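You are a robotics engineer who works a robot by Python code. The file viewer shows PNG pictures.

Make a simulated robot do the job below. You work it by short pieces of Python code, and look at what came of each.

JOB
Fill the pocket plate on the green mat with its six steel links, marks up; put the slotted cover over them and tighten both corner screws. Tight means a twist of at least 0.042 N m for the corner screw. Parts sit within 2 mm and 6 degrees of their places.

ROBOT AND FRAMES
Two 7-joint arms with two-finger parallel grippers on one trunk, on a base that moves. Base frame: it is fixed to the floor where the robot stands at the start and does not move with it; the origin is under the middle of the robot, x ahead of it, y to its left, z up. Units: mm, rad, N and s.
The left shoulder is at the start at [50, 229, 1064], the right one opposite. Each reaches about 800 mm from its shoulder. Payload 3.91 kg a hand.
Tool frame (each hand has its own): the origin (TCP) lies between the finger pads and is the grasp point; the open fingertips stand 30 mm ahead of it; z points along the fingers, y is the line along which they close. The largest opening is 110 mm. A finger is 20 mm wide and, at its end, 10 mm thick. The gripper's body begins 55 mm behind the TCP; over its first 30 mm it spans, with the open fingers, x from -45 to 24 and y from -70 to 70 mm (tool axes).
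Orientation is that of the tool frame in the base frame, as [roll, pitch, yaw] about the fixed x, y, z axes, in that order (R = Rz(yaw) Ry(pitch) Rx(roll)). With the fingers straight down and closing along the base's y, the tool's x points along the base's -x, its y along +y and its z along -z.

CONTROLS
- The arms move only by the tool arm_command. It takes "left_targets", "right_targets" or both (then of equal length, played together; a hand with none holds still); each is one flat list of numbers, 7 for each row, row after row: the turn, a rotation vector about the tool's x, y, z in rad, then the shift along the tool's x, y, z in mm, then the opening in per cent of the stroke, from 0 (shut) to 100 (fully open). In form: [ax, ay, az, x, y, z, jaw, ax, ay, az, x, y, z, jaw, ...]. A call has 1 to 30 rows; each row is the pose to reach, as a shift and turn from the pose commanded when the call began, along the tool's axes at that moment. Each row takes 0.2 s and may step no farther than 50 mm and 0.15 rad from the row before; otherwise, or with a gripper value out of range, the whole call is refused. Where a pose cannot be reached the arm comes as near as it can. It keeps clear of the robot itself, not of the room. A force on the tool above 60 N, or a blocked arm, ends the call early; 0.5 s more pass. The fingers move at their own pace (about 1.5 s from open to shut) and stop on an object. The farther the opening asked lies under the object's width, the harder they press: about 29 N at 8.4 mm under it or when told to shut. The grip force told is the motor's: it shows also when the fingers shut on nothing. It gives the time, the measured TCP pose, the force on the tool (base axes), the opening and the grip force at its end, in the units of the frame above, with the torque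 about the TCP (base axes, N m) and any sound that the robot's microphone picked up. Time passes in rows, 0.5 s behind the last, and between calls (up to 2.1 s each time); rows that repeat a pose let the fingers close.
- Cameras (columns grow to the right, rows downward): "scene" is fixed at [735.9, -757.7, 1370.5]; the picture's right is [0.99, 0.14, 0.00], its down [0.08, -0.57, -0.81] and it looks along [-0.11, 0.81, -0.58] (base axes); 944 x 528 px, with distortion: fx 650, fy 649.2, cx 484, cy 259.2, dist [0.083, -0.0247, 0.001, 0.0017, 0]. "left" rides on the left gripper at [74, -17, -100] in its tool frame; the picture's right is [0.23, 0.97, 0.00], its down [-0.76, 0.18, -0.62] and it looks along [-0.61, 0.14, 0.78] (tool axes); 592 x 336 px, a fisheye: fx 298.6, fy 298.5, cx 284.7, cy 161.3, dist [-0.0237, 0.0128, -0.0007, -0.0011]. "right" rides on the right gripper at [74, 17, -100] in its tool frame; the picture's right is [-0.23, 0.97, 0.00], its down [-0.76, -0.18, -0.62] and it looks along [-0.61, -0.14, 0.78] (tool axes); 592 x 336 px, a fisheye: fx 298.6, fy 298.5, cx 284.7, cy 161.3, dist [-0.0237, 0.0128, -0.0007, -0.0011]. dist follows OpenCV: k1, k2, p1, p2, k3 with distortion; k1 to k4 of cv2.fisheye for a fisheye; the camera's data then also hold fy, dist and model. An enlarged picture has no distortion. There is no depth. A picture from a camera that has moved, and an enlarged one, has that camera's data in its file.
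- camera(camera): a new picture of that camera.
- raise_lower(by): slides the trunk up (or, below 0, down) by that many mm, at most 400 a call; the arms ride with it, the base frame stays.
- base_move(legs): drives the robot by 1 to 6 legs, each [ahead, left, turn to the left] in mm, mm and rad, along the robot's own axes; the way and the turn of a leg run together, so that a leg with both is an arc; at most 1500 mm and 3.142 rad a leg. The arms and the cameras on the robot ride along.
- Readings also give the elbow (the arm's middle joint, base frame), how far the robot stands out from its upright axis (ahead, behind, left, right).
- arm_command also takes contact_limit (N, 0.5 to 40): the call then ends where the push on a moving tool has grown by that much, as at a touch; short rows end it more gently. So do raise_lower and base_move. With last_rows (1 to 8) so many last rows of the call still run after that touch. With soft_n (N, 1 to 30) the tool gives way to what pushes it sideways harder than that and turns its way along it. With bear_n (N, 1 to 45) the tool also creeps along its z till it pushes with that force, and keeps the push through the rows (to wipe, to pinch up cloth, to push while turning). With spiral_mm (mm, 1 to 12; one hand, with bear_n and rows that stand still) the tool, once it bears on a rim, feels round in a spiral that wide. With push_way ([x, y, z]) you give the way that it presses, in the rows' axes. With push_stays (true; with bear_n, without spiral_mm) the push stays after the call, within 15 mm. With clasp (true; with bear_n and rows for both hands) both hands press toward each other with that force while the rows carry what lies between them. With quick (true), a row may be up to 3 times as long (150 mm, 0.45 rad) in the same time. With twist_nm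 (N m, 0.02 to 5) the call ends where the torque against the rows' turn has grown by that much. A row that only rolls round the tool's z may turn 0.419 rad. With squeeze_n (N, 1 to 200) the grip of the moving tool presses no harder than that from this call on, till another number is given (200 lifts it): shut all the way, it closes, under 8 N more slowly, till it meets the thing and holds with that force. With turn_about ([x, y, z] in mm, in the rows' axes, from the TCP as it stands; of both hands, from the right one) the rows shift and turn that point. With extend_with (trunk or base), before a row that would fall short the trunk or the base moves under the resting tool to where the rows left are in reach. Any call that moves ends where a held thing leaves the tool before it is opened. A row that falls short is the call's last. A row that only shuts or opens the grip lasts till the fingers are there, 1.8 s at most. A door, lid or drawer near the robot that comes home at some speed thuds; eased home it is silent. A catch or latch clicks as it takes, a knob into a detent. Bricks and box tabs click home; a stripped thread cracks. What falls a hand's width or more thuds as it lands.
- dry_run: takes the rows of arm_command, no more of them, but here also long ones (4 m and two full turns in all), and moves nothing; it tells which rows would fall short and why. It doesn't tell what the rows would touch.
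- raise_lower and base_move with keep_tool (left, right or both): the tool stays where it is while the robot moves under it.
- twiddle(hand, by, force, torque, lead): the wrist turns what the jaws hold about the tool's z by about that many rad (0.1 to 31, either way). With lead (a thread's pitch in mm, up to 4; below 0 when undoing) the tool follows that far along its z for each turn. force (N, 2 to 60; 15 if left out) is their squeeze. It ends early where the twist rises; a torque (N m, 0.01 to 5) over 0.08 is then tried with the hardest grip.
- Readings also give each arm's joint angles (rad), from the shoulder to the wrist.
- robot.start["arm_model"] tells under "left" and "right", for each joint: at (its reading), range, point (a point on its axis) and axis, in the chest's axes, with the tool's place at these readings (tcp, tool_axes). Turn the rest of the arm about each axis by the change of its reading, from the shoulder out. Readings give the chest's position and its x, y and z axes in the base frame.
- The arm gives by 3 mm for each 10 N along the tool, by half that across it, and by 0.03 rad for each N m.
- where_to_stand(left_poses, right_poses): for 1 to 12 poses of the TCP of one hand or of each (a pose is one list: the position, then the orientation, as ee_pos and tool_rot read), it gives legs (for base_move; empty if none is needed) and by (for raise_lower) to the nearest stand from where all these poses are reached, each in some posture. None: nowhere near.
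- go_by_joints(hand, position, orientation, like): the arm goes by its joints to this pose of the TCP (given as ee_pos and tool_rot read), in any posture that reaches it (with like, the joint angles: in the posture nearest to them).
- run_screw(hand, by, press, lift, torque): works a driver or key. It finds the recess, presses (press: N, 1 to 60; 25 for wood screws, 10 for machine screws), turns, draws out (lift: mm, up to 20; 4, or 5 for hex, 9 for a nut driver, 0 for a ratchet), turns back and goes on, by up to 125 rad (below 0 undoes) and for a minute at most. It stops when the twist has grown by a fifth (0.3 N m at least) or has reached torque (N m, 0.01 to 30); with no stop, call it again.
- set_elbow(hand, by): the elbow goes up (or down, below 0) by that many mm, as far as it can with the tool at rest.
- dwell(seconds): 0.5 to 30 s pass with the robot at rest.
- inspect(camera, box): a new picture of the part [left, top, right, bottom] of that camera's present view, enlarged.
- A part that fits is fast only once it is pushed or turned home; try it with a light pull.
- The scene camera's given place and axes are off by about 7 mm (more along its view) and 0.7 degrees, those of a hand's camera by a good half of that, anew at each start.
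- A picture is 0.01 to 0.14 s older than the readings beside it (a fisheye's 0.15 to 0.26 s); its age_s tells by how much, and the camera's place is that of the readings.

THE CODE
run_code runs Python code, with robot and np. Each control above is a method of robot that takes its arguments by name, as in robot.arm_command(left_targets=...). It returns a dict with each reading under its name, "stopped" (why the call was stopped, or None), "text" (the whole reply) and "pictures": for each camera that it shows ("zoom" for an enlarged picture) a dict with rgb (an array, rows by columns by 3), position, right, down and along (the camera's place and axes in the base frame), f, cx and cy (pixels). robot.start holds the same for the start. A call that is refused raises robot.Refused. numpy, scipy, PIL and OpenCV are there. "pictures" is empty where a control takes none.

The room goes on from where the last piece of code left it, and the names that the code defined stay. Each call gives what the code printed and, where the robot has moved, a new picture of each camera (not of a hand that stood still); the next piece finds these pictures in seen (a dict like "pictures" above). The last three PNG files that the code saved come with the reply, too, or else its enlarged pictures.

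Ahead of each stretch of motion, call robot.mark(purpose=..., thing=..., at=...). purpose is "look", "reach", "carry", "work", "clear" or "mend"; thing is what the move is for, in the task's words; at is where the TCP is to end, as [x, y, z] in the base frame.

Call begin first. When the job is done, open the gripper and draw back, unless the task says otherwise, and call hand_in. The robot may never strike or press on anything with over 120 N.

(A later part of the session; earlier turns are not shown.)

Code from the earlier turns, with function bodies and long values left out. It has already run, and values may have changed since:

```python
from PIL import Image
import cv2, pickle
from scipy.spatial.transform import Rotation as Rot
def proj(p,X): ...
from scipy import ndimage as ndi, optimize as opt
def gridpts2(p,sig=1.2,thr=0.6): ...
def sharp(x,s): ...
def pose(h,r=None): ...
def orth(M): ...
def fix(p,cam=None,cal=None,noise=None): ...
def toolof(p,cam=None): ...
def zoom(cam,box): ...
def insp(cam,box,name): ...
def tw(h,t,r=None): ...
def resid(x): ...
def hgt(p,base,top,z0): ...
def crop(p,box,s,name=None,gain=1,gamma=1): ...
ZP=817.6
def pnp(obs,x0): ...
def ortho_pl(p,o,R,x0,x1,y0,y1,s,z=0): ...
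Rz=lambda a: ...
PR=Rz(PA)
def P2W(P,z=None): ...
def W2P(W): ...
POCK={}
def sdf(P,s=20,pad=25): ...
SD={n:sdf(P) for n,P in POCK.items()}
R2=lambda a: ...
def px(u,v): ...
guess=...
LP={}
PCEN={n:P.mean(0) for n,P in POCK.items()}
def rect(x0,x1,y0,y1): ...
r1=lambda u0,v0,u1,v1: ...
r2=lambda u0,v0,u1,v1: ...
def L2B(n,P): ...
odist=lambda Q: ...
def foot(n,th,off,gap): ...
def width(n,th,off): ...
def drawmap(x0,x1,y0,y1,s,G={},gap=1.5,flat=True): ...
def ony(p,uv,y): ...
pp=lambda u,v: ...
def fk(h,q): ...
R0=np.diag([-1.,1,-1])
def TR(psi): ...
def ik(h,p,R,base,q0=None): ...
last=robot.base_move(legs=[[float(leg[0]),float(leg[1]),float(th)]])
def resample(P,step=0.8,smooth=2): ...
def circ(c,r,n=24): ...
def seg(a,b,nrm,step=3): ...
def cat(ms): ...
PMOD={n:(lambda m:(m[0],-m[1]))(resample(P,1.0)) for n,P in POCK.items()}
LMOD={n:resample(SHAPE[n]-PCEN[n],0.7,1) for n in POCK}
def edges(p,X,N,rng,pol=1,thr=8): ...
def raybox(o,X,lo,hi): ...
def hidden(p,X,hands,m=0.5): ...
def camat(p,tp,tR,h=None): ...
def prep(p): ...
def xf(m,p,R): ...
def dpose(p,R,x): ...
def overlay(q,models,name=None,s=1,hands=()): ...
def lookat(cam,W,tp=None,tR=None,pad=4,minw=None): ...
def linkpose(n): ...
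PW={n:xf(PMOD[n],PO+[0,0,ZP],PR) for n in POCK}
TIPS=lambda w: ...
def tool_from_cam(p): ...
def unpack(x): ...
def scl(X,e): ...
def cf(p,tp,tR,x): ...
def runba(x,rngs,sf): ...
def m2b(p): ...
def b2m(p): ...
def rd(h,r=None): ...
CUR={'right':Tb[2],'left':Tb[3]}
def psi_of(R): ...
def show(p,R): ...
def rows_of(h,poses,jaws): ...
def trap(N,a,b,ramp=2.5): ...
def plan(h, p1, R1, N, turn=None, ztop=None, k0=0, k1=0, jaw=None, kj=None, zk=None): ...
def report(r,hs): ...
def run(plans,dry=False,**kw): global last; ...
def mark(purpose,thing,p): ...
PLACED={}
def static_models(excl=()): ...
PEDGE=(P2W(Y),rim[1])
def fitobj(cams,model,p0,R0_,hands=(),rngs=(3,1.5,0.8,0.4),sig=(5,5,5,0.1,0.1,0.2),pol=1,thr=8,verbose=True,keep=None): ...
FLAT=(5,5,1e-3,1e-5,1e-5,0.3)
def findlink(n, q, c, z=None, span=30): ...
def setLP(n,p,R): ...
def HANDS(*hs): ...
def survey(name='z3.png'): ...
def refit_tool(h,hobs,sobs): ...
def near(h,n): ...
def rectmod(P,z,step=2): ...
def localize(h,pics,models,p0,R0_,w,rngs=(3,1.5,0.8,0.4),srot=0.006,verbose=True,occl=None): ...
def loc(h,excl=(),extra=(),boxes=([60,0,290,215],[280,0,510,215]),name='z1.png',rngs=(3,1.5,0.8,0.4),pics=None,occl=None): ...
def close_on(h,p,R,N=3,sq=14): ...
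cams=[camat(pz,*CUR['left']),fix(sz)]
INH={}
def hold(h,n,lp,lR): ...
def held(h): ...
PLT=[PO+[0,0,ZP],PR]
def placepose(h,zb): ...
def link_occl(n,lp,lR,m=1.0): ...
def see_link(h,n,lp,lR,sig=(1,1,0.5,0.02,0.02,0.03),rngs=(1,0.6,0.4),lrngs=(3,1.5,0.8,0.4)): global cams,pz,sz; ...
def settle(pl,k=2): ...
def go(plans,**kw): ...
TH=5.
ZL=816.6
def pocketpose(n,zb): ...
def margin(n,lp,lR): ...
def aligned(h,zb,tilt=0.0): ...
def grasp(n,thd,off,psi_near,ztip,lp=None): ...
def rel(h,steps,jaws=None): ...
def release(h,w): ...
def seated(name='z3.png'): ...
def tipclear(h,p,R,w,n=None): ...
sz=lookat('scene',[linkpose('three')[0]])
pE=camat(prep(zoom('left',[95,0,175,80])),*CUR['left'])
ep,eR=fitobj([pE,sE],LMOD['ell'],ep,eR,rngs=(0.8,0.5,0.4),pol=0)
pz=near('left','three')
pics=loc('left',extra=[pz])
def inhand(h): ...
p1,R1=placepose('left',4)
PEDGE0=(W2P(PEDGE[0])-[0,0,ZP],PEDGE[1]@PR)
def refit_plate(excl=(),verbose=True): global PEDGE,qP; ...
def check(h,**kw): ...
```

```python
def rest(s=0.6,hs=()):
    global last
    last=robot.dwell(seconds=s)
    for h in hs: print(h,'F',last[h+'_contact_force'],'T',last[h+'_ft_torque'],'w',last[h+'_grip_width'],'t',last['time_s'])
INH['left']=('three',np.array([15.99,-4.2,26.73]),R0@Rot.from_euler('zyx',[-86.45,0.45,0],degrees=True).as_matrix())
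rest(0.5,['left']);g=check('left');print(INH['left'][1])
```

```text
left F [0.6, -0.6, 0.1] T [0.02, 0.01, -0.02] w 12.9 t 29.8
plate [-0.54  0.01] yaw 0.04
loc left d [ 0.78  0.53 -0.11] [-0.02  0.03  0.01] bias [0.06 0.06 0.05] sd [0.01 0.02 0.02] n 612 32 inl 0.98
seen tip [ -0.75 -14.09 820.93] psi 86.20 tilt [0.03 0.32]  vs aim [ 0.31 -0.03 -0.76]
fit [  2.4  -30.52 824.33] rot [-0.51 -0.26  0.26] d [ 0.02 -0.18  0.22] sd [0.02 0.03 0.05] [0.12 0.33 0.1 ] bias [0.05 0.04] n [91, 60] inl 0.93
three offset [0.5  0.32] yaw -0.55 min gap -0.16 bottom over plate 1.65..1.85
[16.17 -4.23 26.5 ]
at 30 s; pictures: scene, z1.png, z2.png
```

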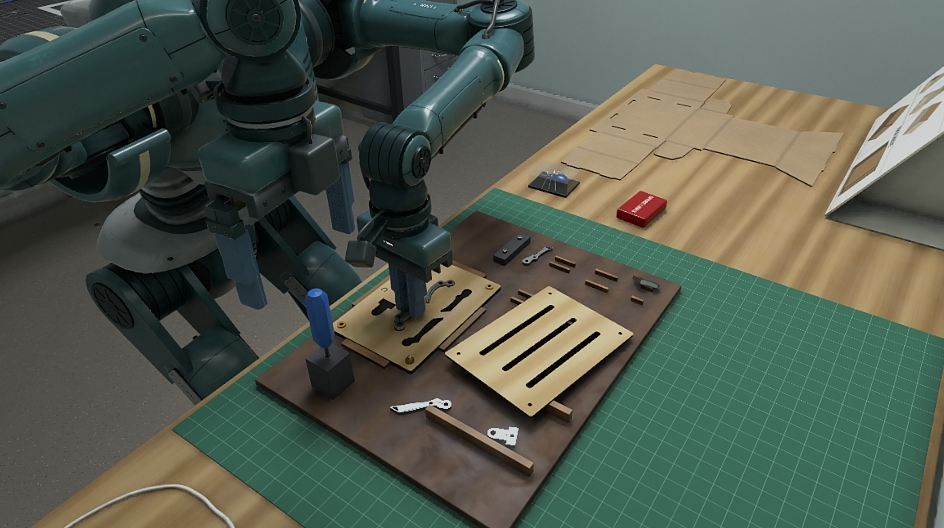

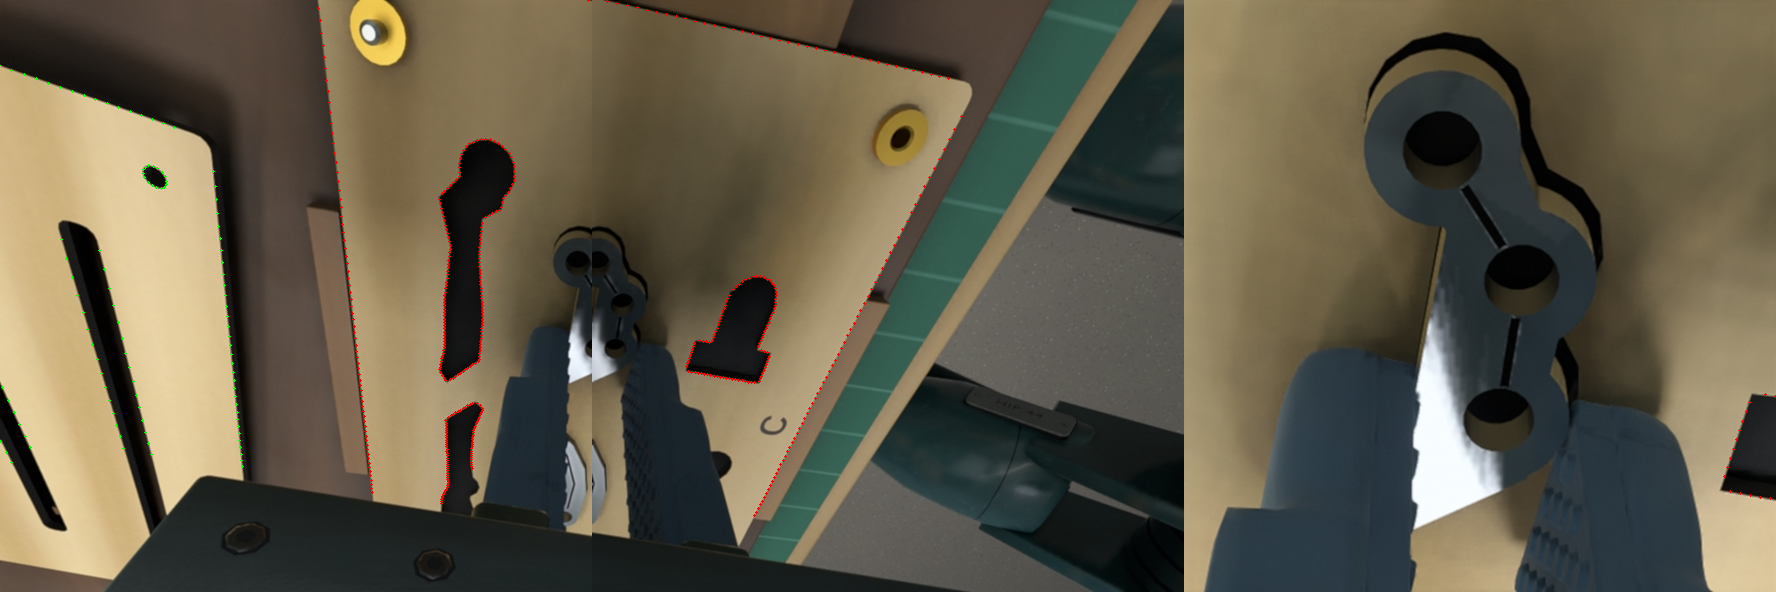

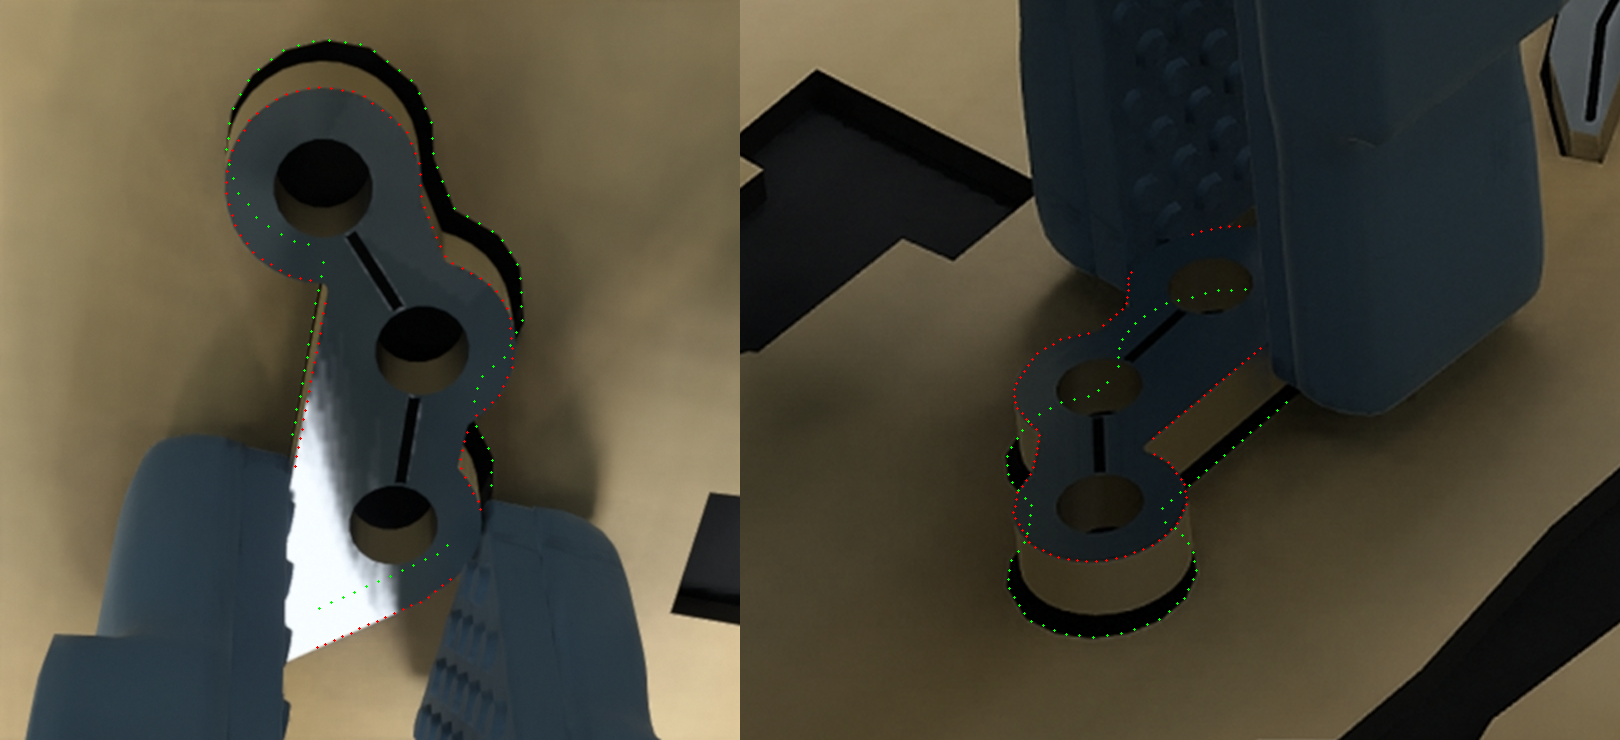

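```python
def protr(h):
    n,a,B=INH[h];return a[2]+TH-30
def lower_in(h):
    run({h:plan(h,*aligned(h,-(protr(h)-0.25)),3)},contact_limit=5);rest(0.7,[h]);return check(h)
def insert(h,zb=0.5):
    run({h:plan(h,*aligned(h,zb),2)});rest(0.8,[h]);g=check(h)
    if g>0.22: return lower_in(h)
    print('NOT lowered')
insert('left')
```

```text
aim  tip [ -1.41 -14.44 819.69] psi 86.76 tilt [0.02 0.32]
stopped: None t 30.5 ["left joints allow a turn about the tool's z of: [2.793, -3.142]"]
left read tip [ -1.21 -16.83 820.  ] psi 86.77 tilt [0.12 0.51] F [0.2, -0.3, -0.7] T [-0.03, 0.0, 0.01] w 12.9 14.3 
   q [1.628, -0.028, -1.7, 1.573, -1.515, 1.447, -0.176] elbow [ -51.82  274.04 1079.3 ] chest z 1064.0
left F [0.5, 0.3, 0.1] T [0.01, -0.02, 0.0] w 12.9 t 31.3
plate [-0.54  0.  ] yaw 0.04
loc left d [ 0.16  0.98 -0.26] [ 0.01  0.03 -0.04] bias [0.06 0.05 0.05] sd [0.01 0.02 0.02] n 612 29 inl 0.96
seen tip [ -1.63 -14.73 819.54] psi 86.70 tilt [0.01 0.33]  vs aim [-0.22 -0.29 -0.16]
fit [  1.69 -31.11 822.88] rot [ 0.03 -0.84  0.53] d [ 0.02  0.03 -0.05] sd [0.02 0.03 0.05] [0.12 0.35 0.1 ] bias [0.03 0.04] n [81, 62] inl 0.90
three offset [-0.16 -0.24] yaw -0.02 min gap 0.32 bottom over plate 0.08..0.54
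aim  tip [ -1.48 -14.49 817.94] psi 86.72 tilt [0.01 0.33]
stopped: None t 32.1 ["left joints allow a turn about the tool's z of: [2.793, -3.142]"]
left read tip [ -1.98 -15.19 816.49] psi 86.71 tilt [0.05 0.28] F [0.0, -0.8, -0.2] T [-0.04, 0.0, 0.0] w 12.9 13.9 
   q [1.625, -0.024, -1.703, 1.576, -1.518, 1.442, -0.176] elbow [ -50.72  276.35 1080.3 ] chest z 1064.0
left F [-0.5, -1.2, 0.9] T [-0.01, 0.0, 0.02] w 12.9 t 32.8
plate [-0.54  0.08] yaw 0.05
loc left d [0.91 0.96 0.43] [-0.02  0.02 -0.  ] bias [0.06 0.05 0.05] sd [0.01 0.02 0.02] n 602 30 inl 0.97
seen tip [ -1.33 -13.59 817.64] psi 86.71 tilt [0.02 0.28]  vs aim [ 0.15  0.9  -0.3 ]
fit [  1.98 -30.04 821.07] rot [-0.08 -0.5   0.36] d [-0.02 -0.08  0.06] sd [0.02 0.04 0.05] [0.12 0.31 0.12] bias [0.06 0.04] n [58, 53] inl 0.90
three offset [0.1  0.74] yaw -0.13 min gap -0.18 bottom over plate -1.66..-1.36
at 33 s; pictures: scene, left, z1.png, z2.png
```

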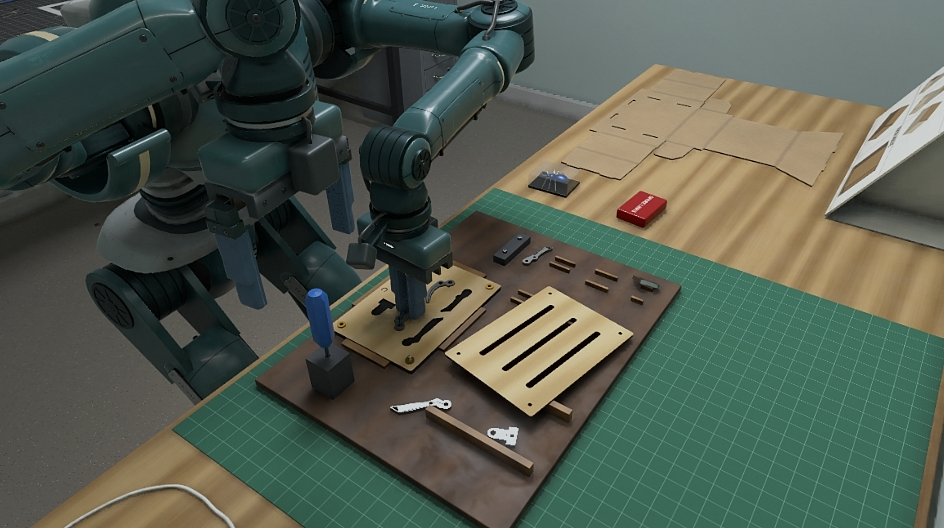

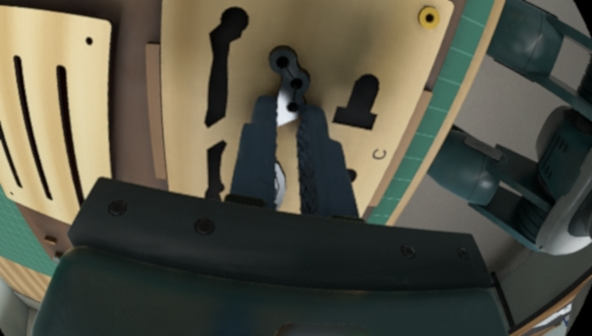

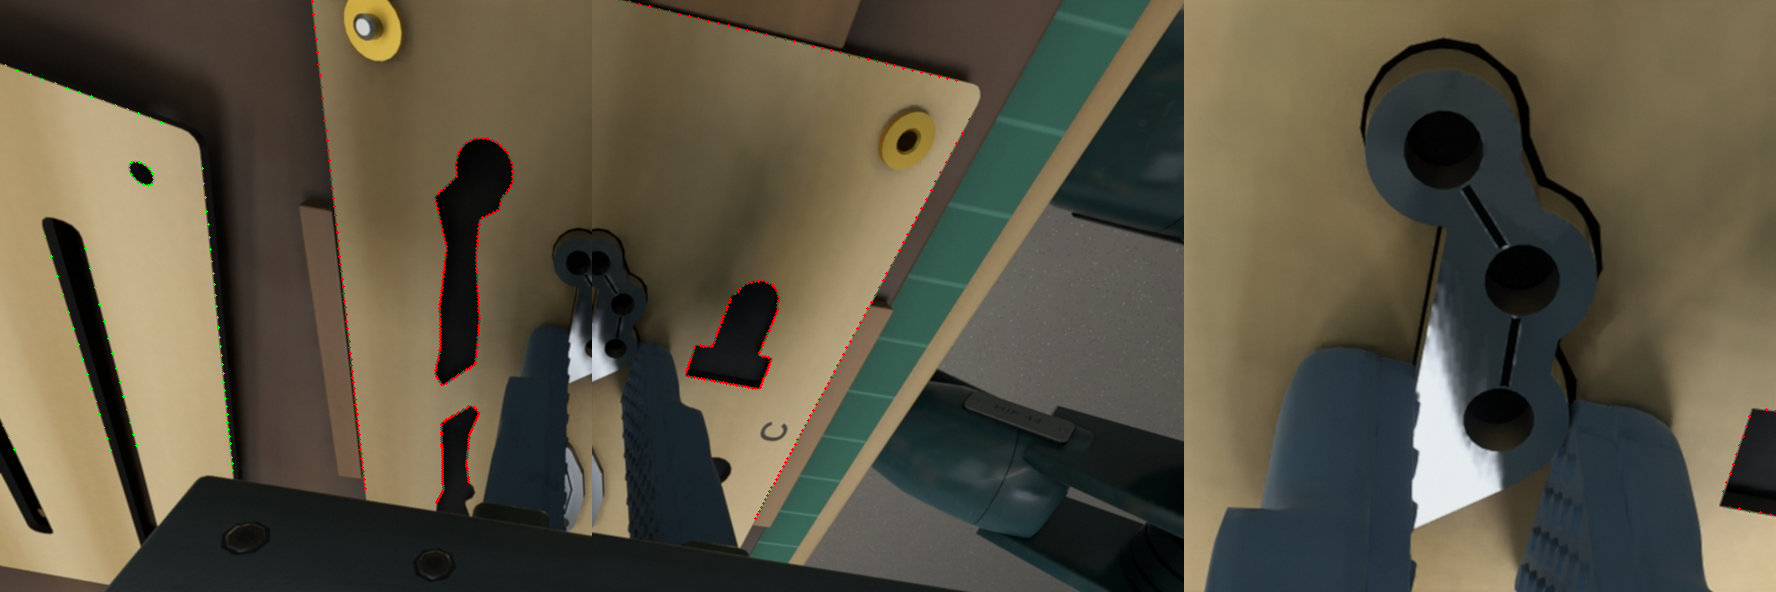

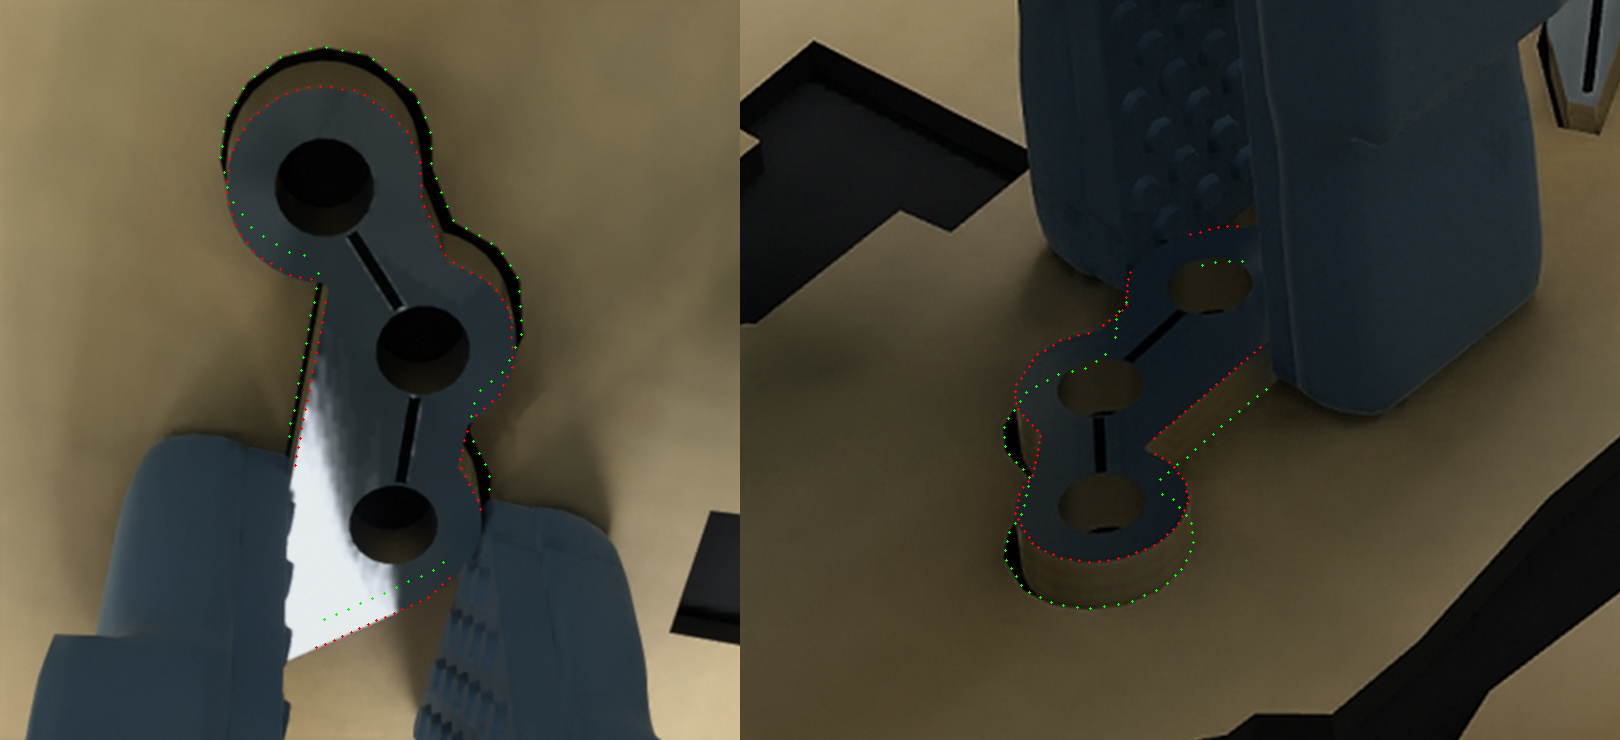

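```python
def release(h,w,d=(0,0,0.2)):
    n=INH[h][0];mark('clear','steel link',CUR[h][0])
    run({h:rel(h,[d,d],[w,w])});del INH[h];PLACED[n]=1
release('left',18.5,(0,-0.2,0.2))
gp_,gR,w=grasp('femur',-5,5,80,1.8);tipclear('left',gp_,gR,18.5,'femur');print(show(gp_,gR),w)
mark('reach','steel link (short toothed)',gp_)
go({'left':plan('left',gp_+[0,0,9],gR,13,k0=1,k1=2,zk=[(4,850),(9,850)])});rest(0.8)
refit_plate()
def findnear(h,n):
    global pz,sz,pics
    sz=lookat('scene',[linkpose(n)[0]]);fitobj([fix(sz)],LMOD[n],*linkpose(n),HANDS(h),sig=FLAT,rngs=(1,0.5))
    pz=near(h,n);pics=loc(h,extra=[pz])
findnear('left','femur');seated()
```

```text
aim  tip [ -1.33 -13.79 817.84] psi 86.71 tilt [0.02 0.28]
stopped: None t 33.6 ["left joints allow a turn about the tool's z of: [2.793, -3.142]"]
left read tip [ -1.97 -15.08 816.49] psi 86.77 tilt [-0.02  0.23] F [-0.1, -0.3, 0.1] T [0.03, -0.01, -0.02] w 19.0 0.0 
   q [1.625, -0.024, -1.703, 1.576, -1.518, 1.443, -0.176] elbow [ -50.72  276.35 1080.3 ] chest z 1064.0
finger clearance to fixtures 5.12 to link [2.98 2.94]
tip [ 66.63 177.07 813.4 ] psi 74.76 tilt [0. 0.] 11.343636543516705
aim  tip [ 66.63 177.07 822.4 ] psi 74.76 tilt [0. 0.]
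stopped: None t 36.7 ["left joints allow a turn about the tool's z of: [2.094, -3.84]"]
left read tip [ 65.33 176.6  820.7 ] psi 74.91 tilt [-0.13 -0.14] F [0.2, -0.2, 0.5] T [-0.01, 0.0, 0.0] w 19.0 0.1 
   q [1.628, 0.475, -1.712, 1.658, -1.525, 1.452, -0.798] elbow [-102.01  423.52 1078.1 ] chest z 1064.2
plate [-0.53  0.07] yaw 0.04
fit [ 67.33 183.91 816.6 ] rot [169.7   0.    0. ] d [ 0.03 -0.03  0.  ] sd [0.03 0.03 0.  ] [0.   0.   0.06] bias [0.05] n [56] inl 0.93
loc left d [-0.4   0.77  0.15] [0.01 0.06 0.17] bias [0.05 0.04 0.1 ] sd [0.01 0.02 0.04] n 361 165 inl 0.90
seen tip [ 65.29 177.37 821.9 ] psi 75.00 tilt [-0.12 -0.09]  vs aim [-1.34  0.29 -0.5 ]
claw claw offset [0.  0.1] yaw 0.35 min gap 0.38 bottom over plate -2.94..-2.72
three three offset [0.28 0.34] yaw -0.65 min gap 0.06 bottom over plate -2.66..-2.61
at 37 s; pictures: scene, left, z1.png, z3.png
```

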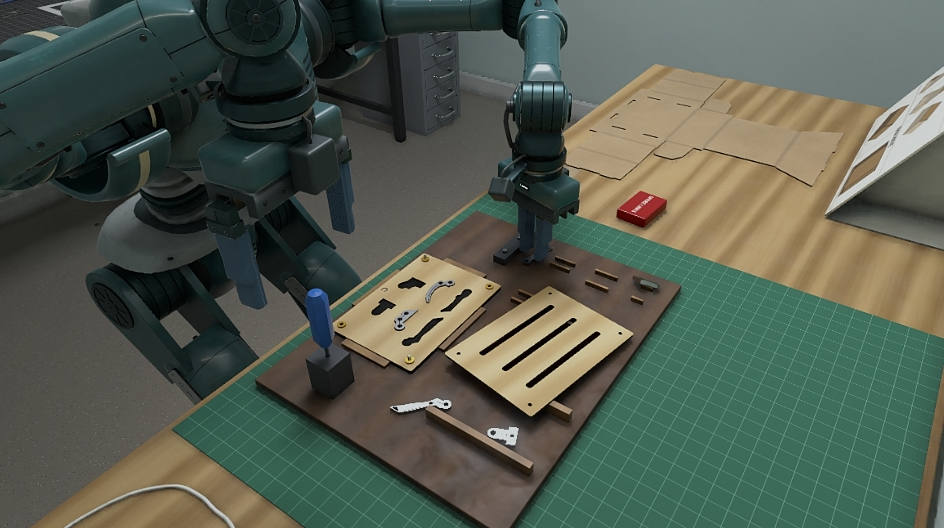

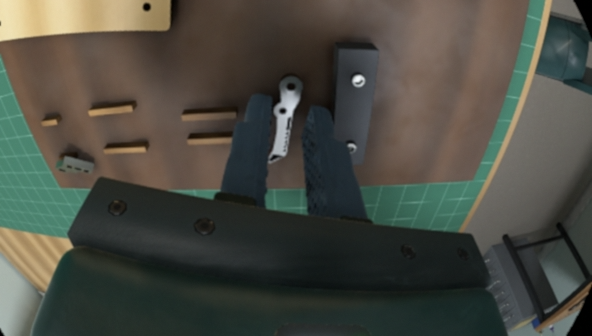

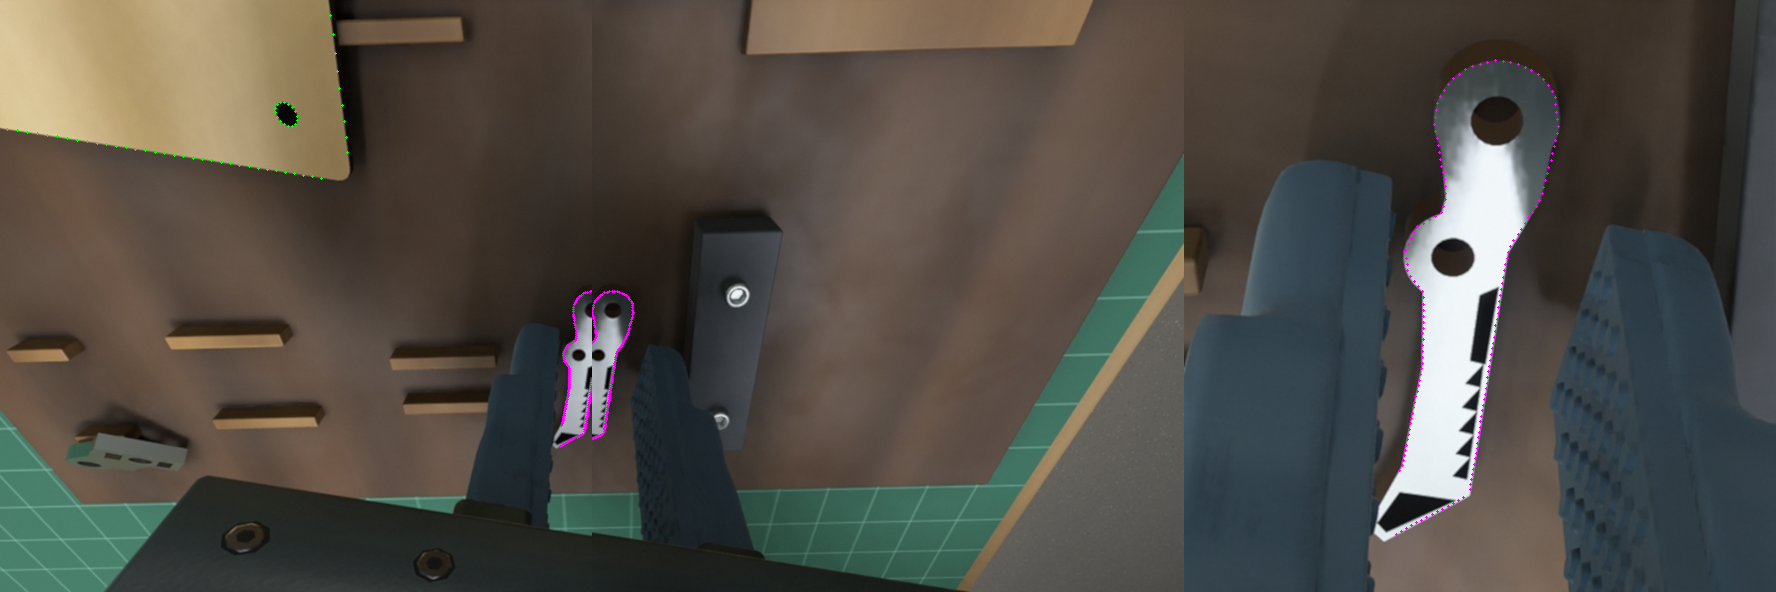

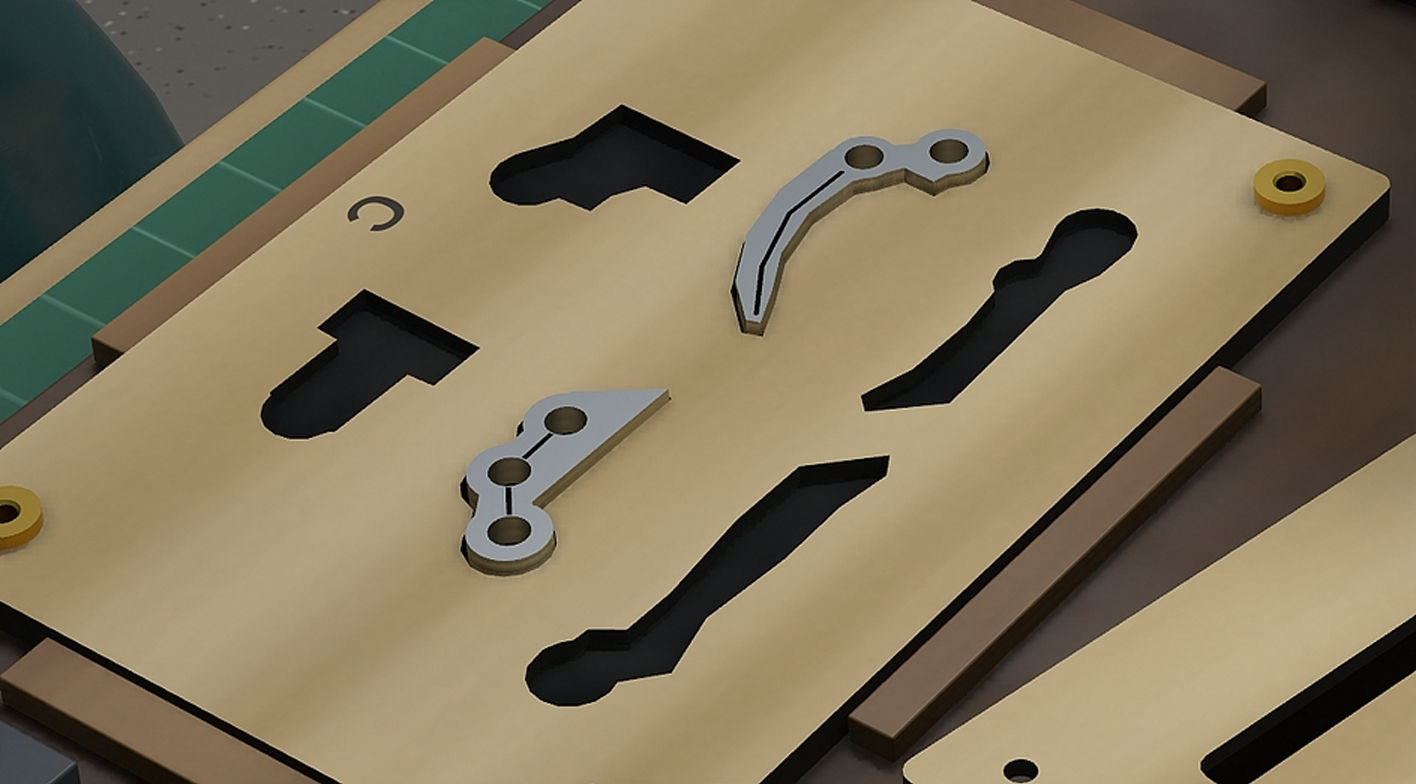

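```python
pS=camat(prep(zoom('left',[305,60,405,160])),*CUR['left']);overlay(pS,[],'z3.png',1.5)
p1,R1,_=grasp('femur',-5,5,265,1.8,pocketpose('femur',3))
t=run({'left':plan('left',p1,R1,28,turn=190,k0=1,k1=1,zk=[(4,852),(22,848)])},dry=True)
if t.startswith('every row'):
    close_on('left',gp_,gR,sq=16);rest(0.5)
    lp,lR=see_link('left','femur',*linkpose('femur'),sig=(2,2,0.2,0.01,0.01,0.1),rngs=(1.2,0.8,0.6,0.4))
    hold('left','femur',lp,lR);print(INH['left'][1],Rot.from_matrix(R0@INH['left'][2]).as_euler('zyx',degrees=True))
```

```text
DRY left hand would fall short: row 25, 26, 27, 28 (row 25: joint 7 at its end (1 is at the shoulder); short by 1.0 mm and 0.628 rad; another posture of the arm reaches the last pose; with extend_with the robot looks for a place from which the rows are in reach)
at 37 s; pictures: scene, z3.png
```

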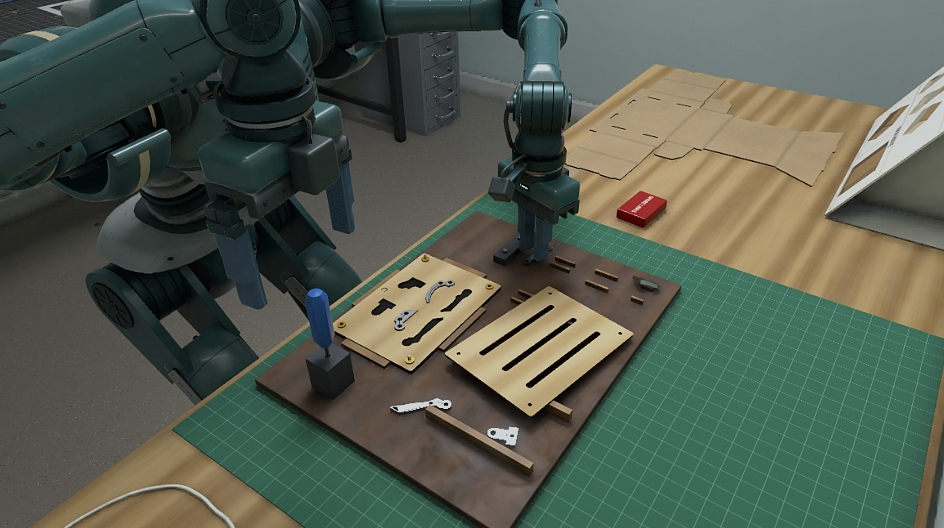

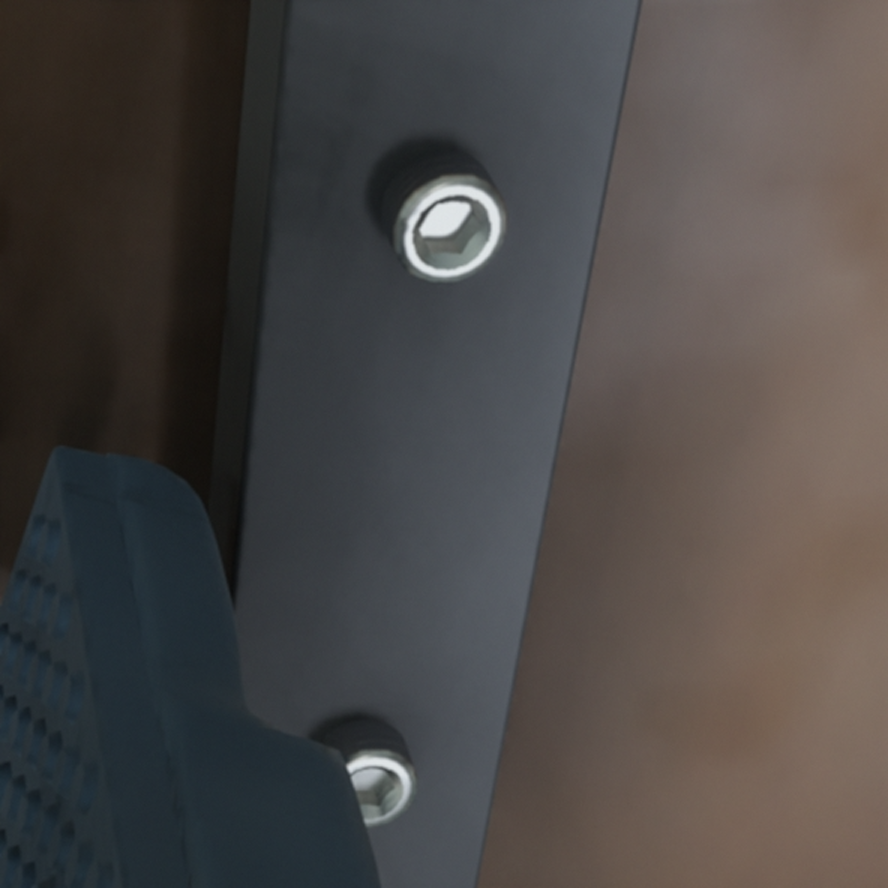

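```python
def rows_of(h,poses,jaws):
    p0,R0_=CUR[h];out=[];prev=np.zeros(3)
    for (p,R),j in zip(poses,jaws):
        v=Rot.from_matrix(R0_.T@R).as_rotvec();a=np.linalg.norm(v)
        if a>1e-6:
            v2=v*(1-2*np.pi/a)
            if np.linalg.norm(v2-prev)<np.linalg.norm(v-prev): v=v2
        prev=v;out+=[*v,*(R0_.T@(p-p0)),min(100,max(0,j/1.1))]
    return [float(v) for v in out]
t=run({'left':plan('left',p1,R1,28,turn=190,k0=1,k1=1,zk=[(4,852),(22,848)])},dry=True)
if t.startswith('every row'):
    close_on('left',gp_,gR,sq=16);rest(0.5)
    lp,lR=see_link('left','femur',*linkpose('femur'),sig=(2,2,0.2,0.01,0.01,0.1),rngs=(1.2,0.8,0.6,0.4))
    hold('left','femur',lp,lR);print(INH['left'][1],Rot.from_matrix(R0@INH['left'][2]).as_euler('zyx',degrees=True))
```

```text
DRY every row is in reach
aim  tip [ 66.63 177.07 813.4 ] psi 74.76 tilt [-0. -0.]
stopped: None t 39.3 ["left joints allow a turn about the tool's z of: [2.094, -3.84]"]
left read tip [ 67.24 176.58 814.89] psi 74.68 tilt [0.19 0.13] F [0.2, 0.6, 0.0] T [0.03, -0.01, 0.0] w 10.5 14.7 
   q [1.616, 0.471, -1.719, 1.655, -1.545, 1.438, -0.801] elbow [-101.34  423.29 1073.5 ] chest z 1064.2
loc left d [-0.32  0.56  0.25] [-0.01 -0.19 -0.08] bias [0.05 0.04 0.05] sd [0.05 0.05 0.08] n 57 124 inl 0.99
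seen tip [ 66.42 177.16 814.34] psi 74.61 tilt [0.22 0.06]  vs aim [-0.21  0.09  0.94]
fit [ 67.64 184.57 816.44] rot [169.79   0.13  -0.11] d [ 0.34  0.63 -0.16] sd [0.03 0.04 0.08] [0.24 0.31 0.08] bias [0.04 0.03] n [78, 33] inl 0.76
[-7.47  0.79 27.91] [95.18  0.25  0.29]
at 40 s; pictures: scene, left, z1.png, z2.png
```

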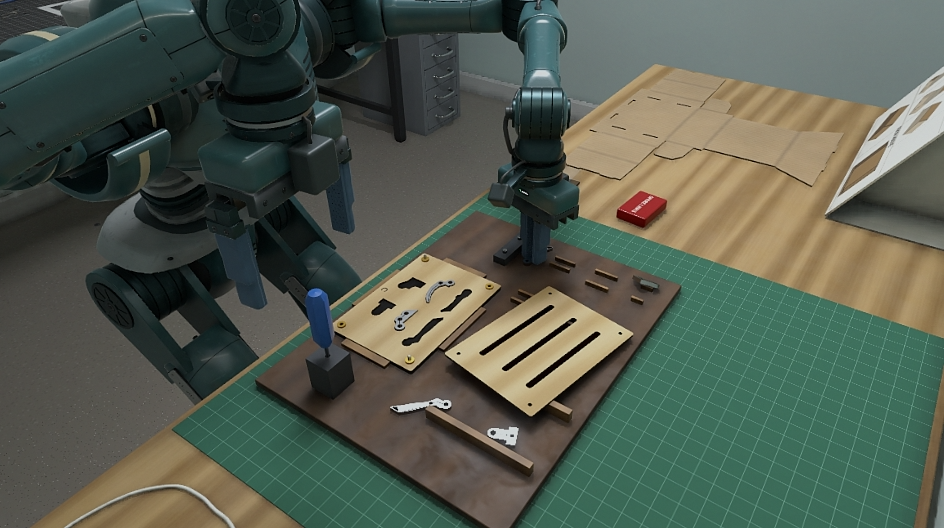

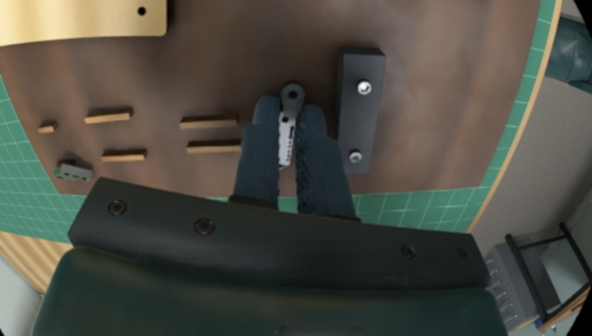

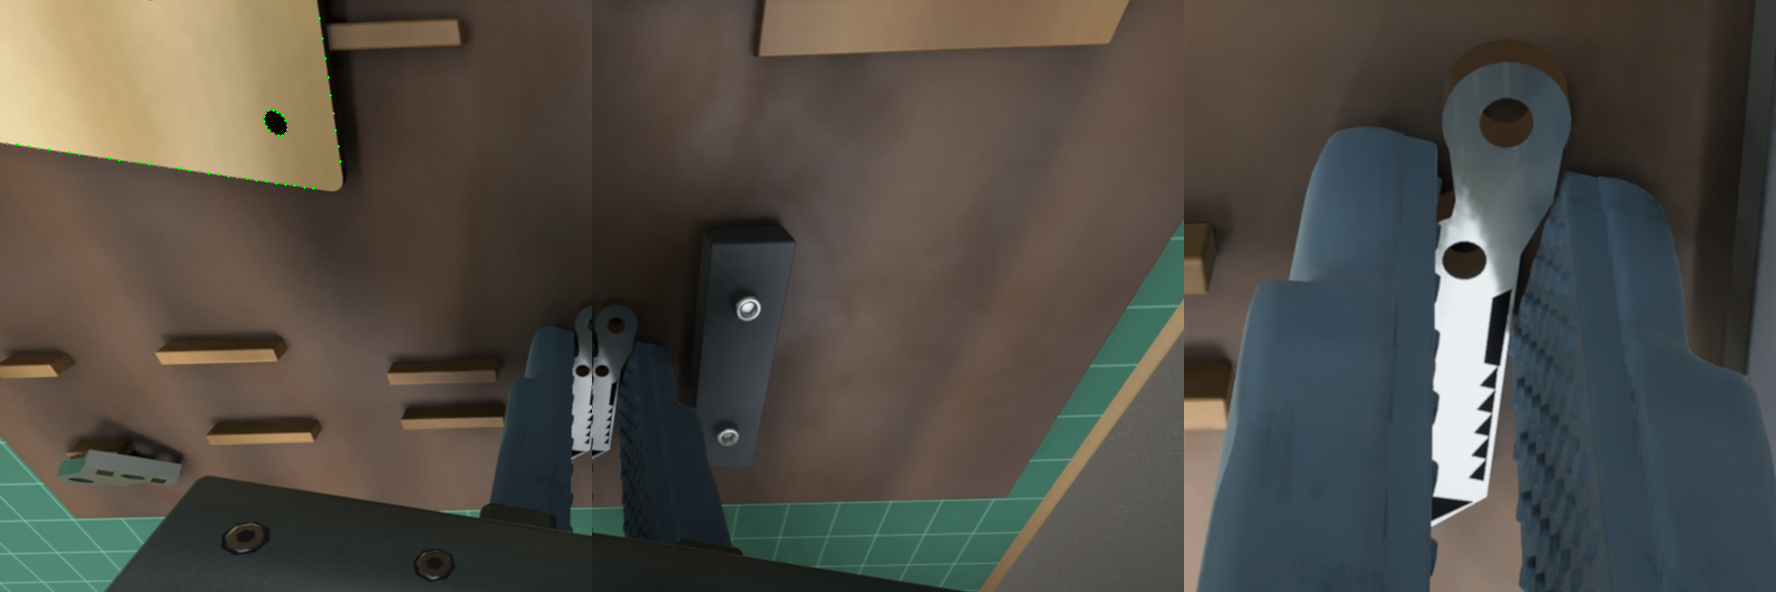

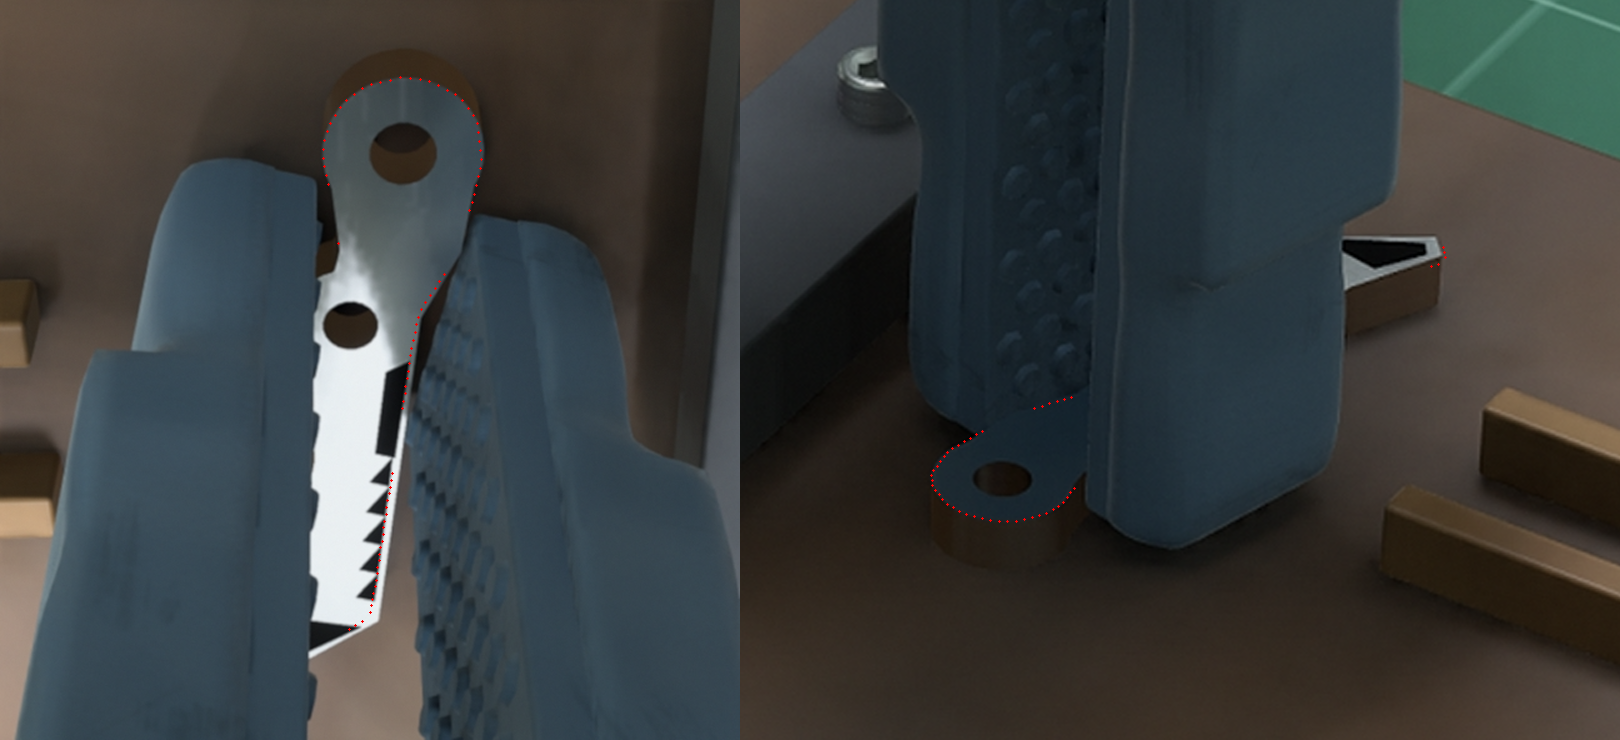

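```python
LP0={'claw':np.array([-34.98,176.02,np.radians(34.9)]),**{n:LP[n] for n in('femur','three','tee','long')}}
LFULL={}
def inner(o,n,thr,S_=15,half=40):
    B=ndi.gaussian_filter(o[...,2].astype(float),1.2)
    xs=half-np.arange(o.shape[0])/S_;Y,X=np.meshgrid(xs,xs);d=SD[n](np.stack([X,Y],-1).reshape(-1,2)+PCEN[n]).reshape(X.shape)
    hi=np.percentile(B[d<-1],70);lo=np.percentile(B[d<-1],3)
    m=((B<(hi+lo)/2)&(d<-0.85)).astype(np.uint8);ms=[]
    for c in cv2.findContours(m,cv2.RETR_EXTERNAL,cv2.CHAIN_APPROX_NONE)[0]:
        if cv2.contourArea(c)>0.6*S_**2:
            k=c[:,0,:];a,b=resample(np.c_[half-k[:,1]/S_,half-k[:,0]/S_],0.7,1.5);ms.append((a+b*0.03,-b))
    return ms
for n,v in LP0.items():
    o=ortho_pl(fix(guess[n][0]),P2W(v[:2],ZL),PR@Rz(v[2]),-40,40,-40,40,15)
    LFULL[n]=cat([LMOD[n]]+inner(o,n,0))
LFULL['ell']=cat([LMOD['ell']]+inner(ortho_pl(pE,ep,eR,-40,40,-40,40,15),'ell',0))
def coarse(cams,model,p,R,hands,span=(1.5,1.5,3.)):
    X,N=xf(model,p,R);t=np.linspace(-4,4,161);prof=[];J=[]
    for q in cams:
        ok=~hidden(q,X,hands);u=proj(q,(X[ok][:,None]+t[None,:,None]*N[ok][:,None]).reshape(-1,3)).reshape(-1,161,2).astype(np.float32)
        if not ok.any(): continue
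        v=cv2.remap(q['flt'],u[...,0],u[...,1],cv2.INTER_LINEAR,borderMode=cv2.BORDER_REPLICATE)
        g=np.linalg.norm(ndi.gaussian_filter1d(v,2,axis=1,order=1),axis=2);prof.append(g/(ndi.maximum_filter1d(g,41,axis=1)+0.7))
        J.append(np.c_[N[ok][:,:2],np.cross(X[ok]-p,N[ok])[:,2]])
    prof=np.vstack(prof);J=np.vstack(J)
    G_=np.stack(np.meshgrid(np.arange(-span[0],span[0]+.01,0.1),np.arange(-span[1],span[1]+.01,0.1),np.radians(np.arange(-span[2],span[2]+.01,0.25))),-1).reshape(-1,3)
    k=np.clip(np.round((G_@J.T+4)*20).astype(int),0,160);x=G_[np.argmax(prof[np.arange(len(J))[None],k].sum(1))]
    return p+[x[0],x[1],0],Rz(x[2])@R
def see_link(h,n,lp,lR,sig=(0.5,0.5,0.3,0.01,0.01,0.02),rngs=(0.4,0.3,0.25),lrngs=(3,1.5,0.8,0.4),span=(0.5,0.5,1.5)):
    global pz,sz,cams
    pz=lookat(h,xf(LMOD[n],lp,lR)[0],*CUR[h],pad=10)
    loc(h,excl=[n],extra=[pz],occl=link_occl(n,lp,lR,2),rngs=lrngs,name=None)
    if h in INH: lp,lR=held(h)
    sz=lookat('scene',[lp]);cams=[camat(pz,*CUR[h]),fix(sz)]
    lp,lR=coarse(cams,LFULL[n],lp,lR,HANDS(h),span)
    lp,lR=fitobj(cams,LFULL[n],lp,lR,HANDS(h),rngs=rngs,sig=sig,pol=0,thr=5)
    ms=[xf(LFULL[n],lp,lR),PW[n]];c=proj(cams[1],lp)[0]
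    Image.fromarray(np.hstack([overlay(cams[0],ms,hands=HANDS(h),s=1.25),overlay(crop(cams[1],(c[0]-220,c[1]-185,c[0]+220,c[1]+185.01),2),ms,hands=HANDS(h))])).save('z2.png')
    return lp,lR
lp,lR=see_link('left','femur',*held('left'),span=(1.5,1.5,4))
hold('left','femur',lp,lR);print(INH['left'][1],Rot.from_matrix(R0@INH['left'][2]).as_euler('zyx',degrees=True))
```

```text
loc left d [-0.19  0.46 -0.23] [ 0.01 -0.08 -0.  ] bias [0.05 0.04 0.05] sd [0.05 0.05 0.08] n 57 127 inl 1.00
seen tip [ 66.42 177.16 814.34] psi 74.61 tilt [0.22 0.06]  vs aim [ 0.    0.   -0.01]
fit [ 67.24 184.65 816.63] rot [170.77   0.23   0.39] d [ 0.01 -0.06  0.19] sd [0.01 0.03 0.04] [0.15 0.24 0.04] bias [0.02 0.  ] n [152, 58] inl 0.95
[-7.45  1.19 27.72] [96.16 -0.2   0.52]
at 40 s; pictures: z2.png
```

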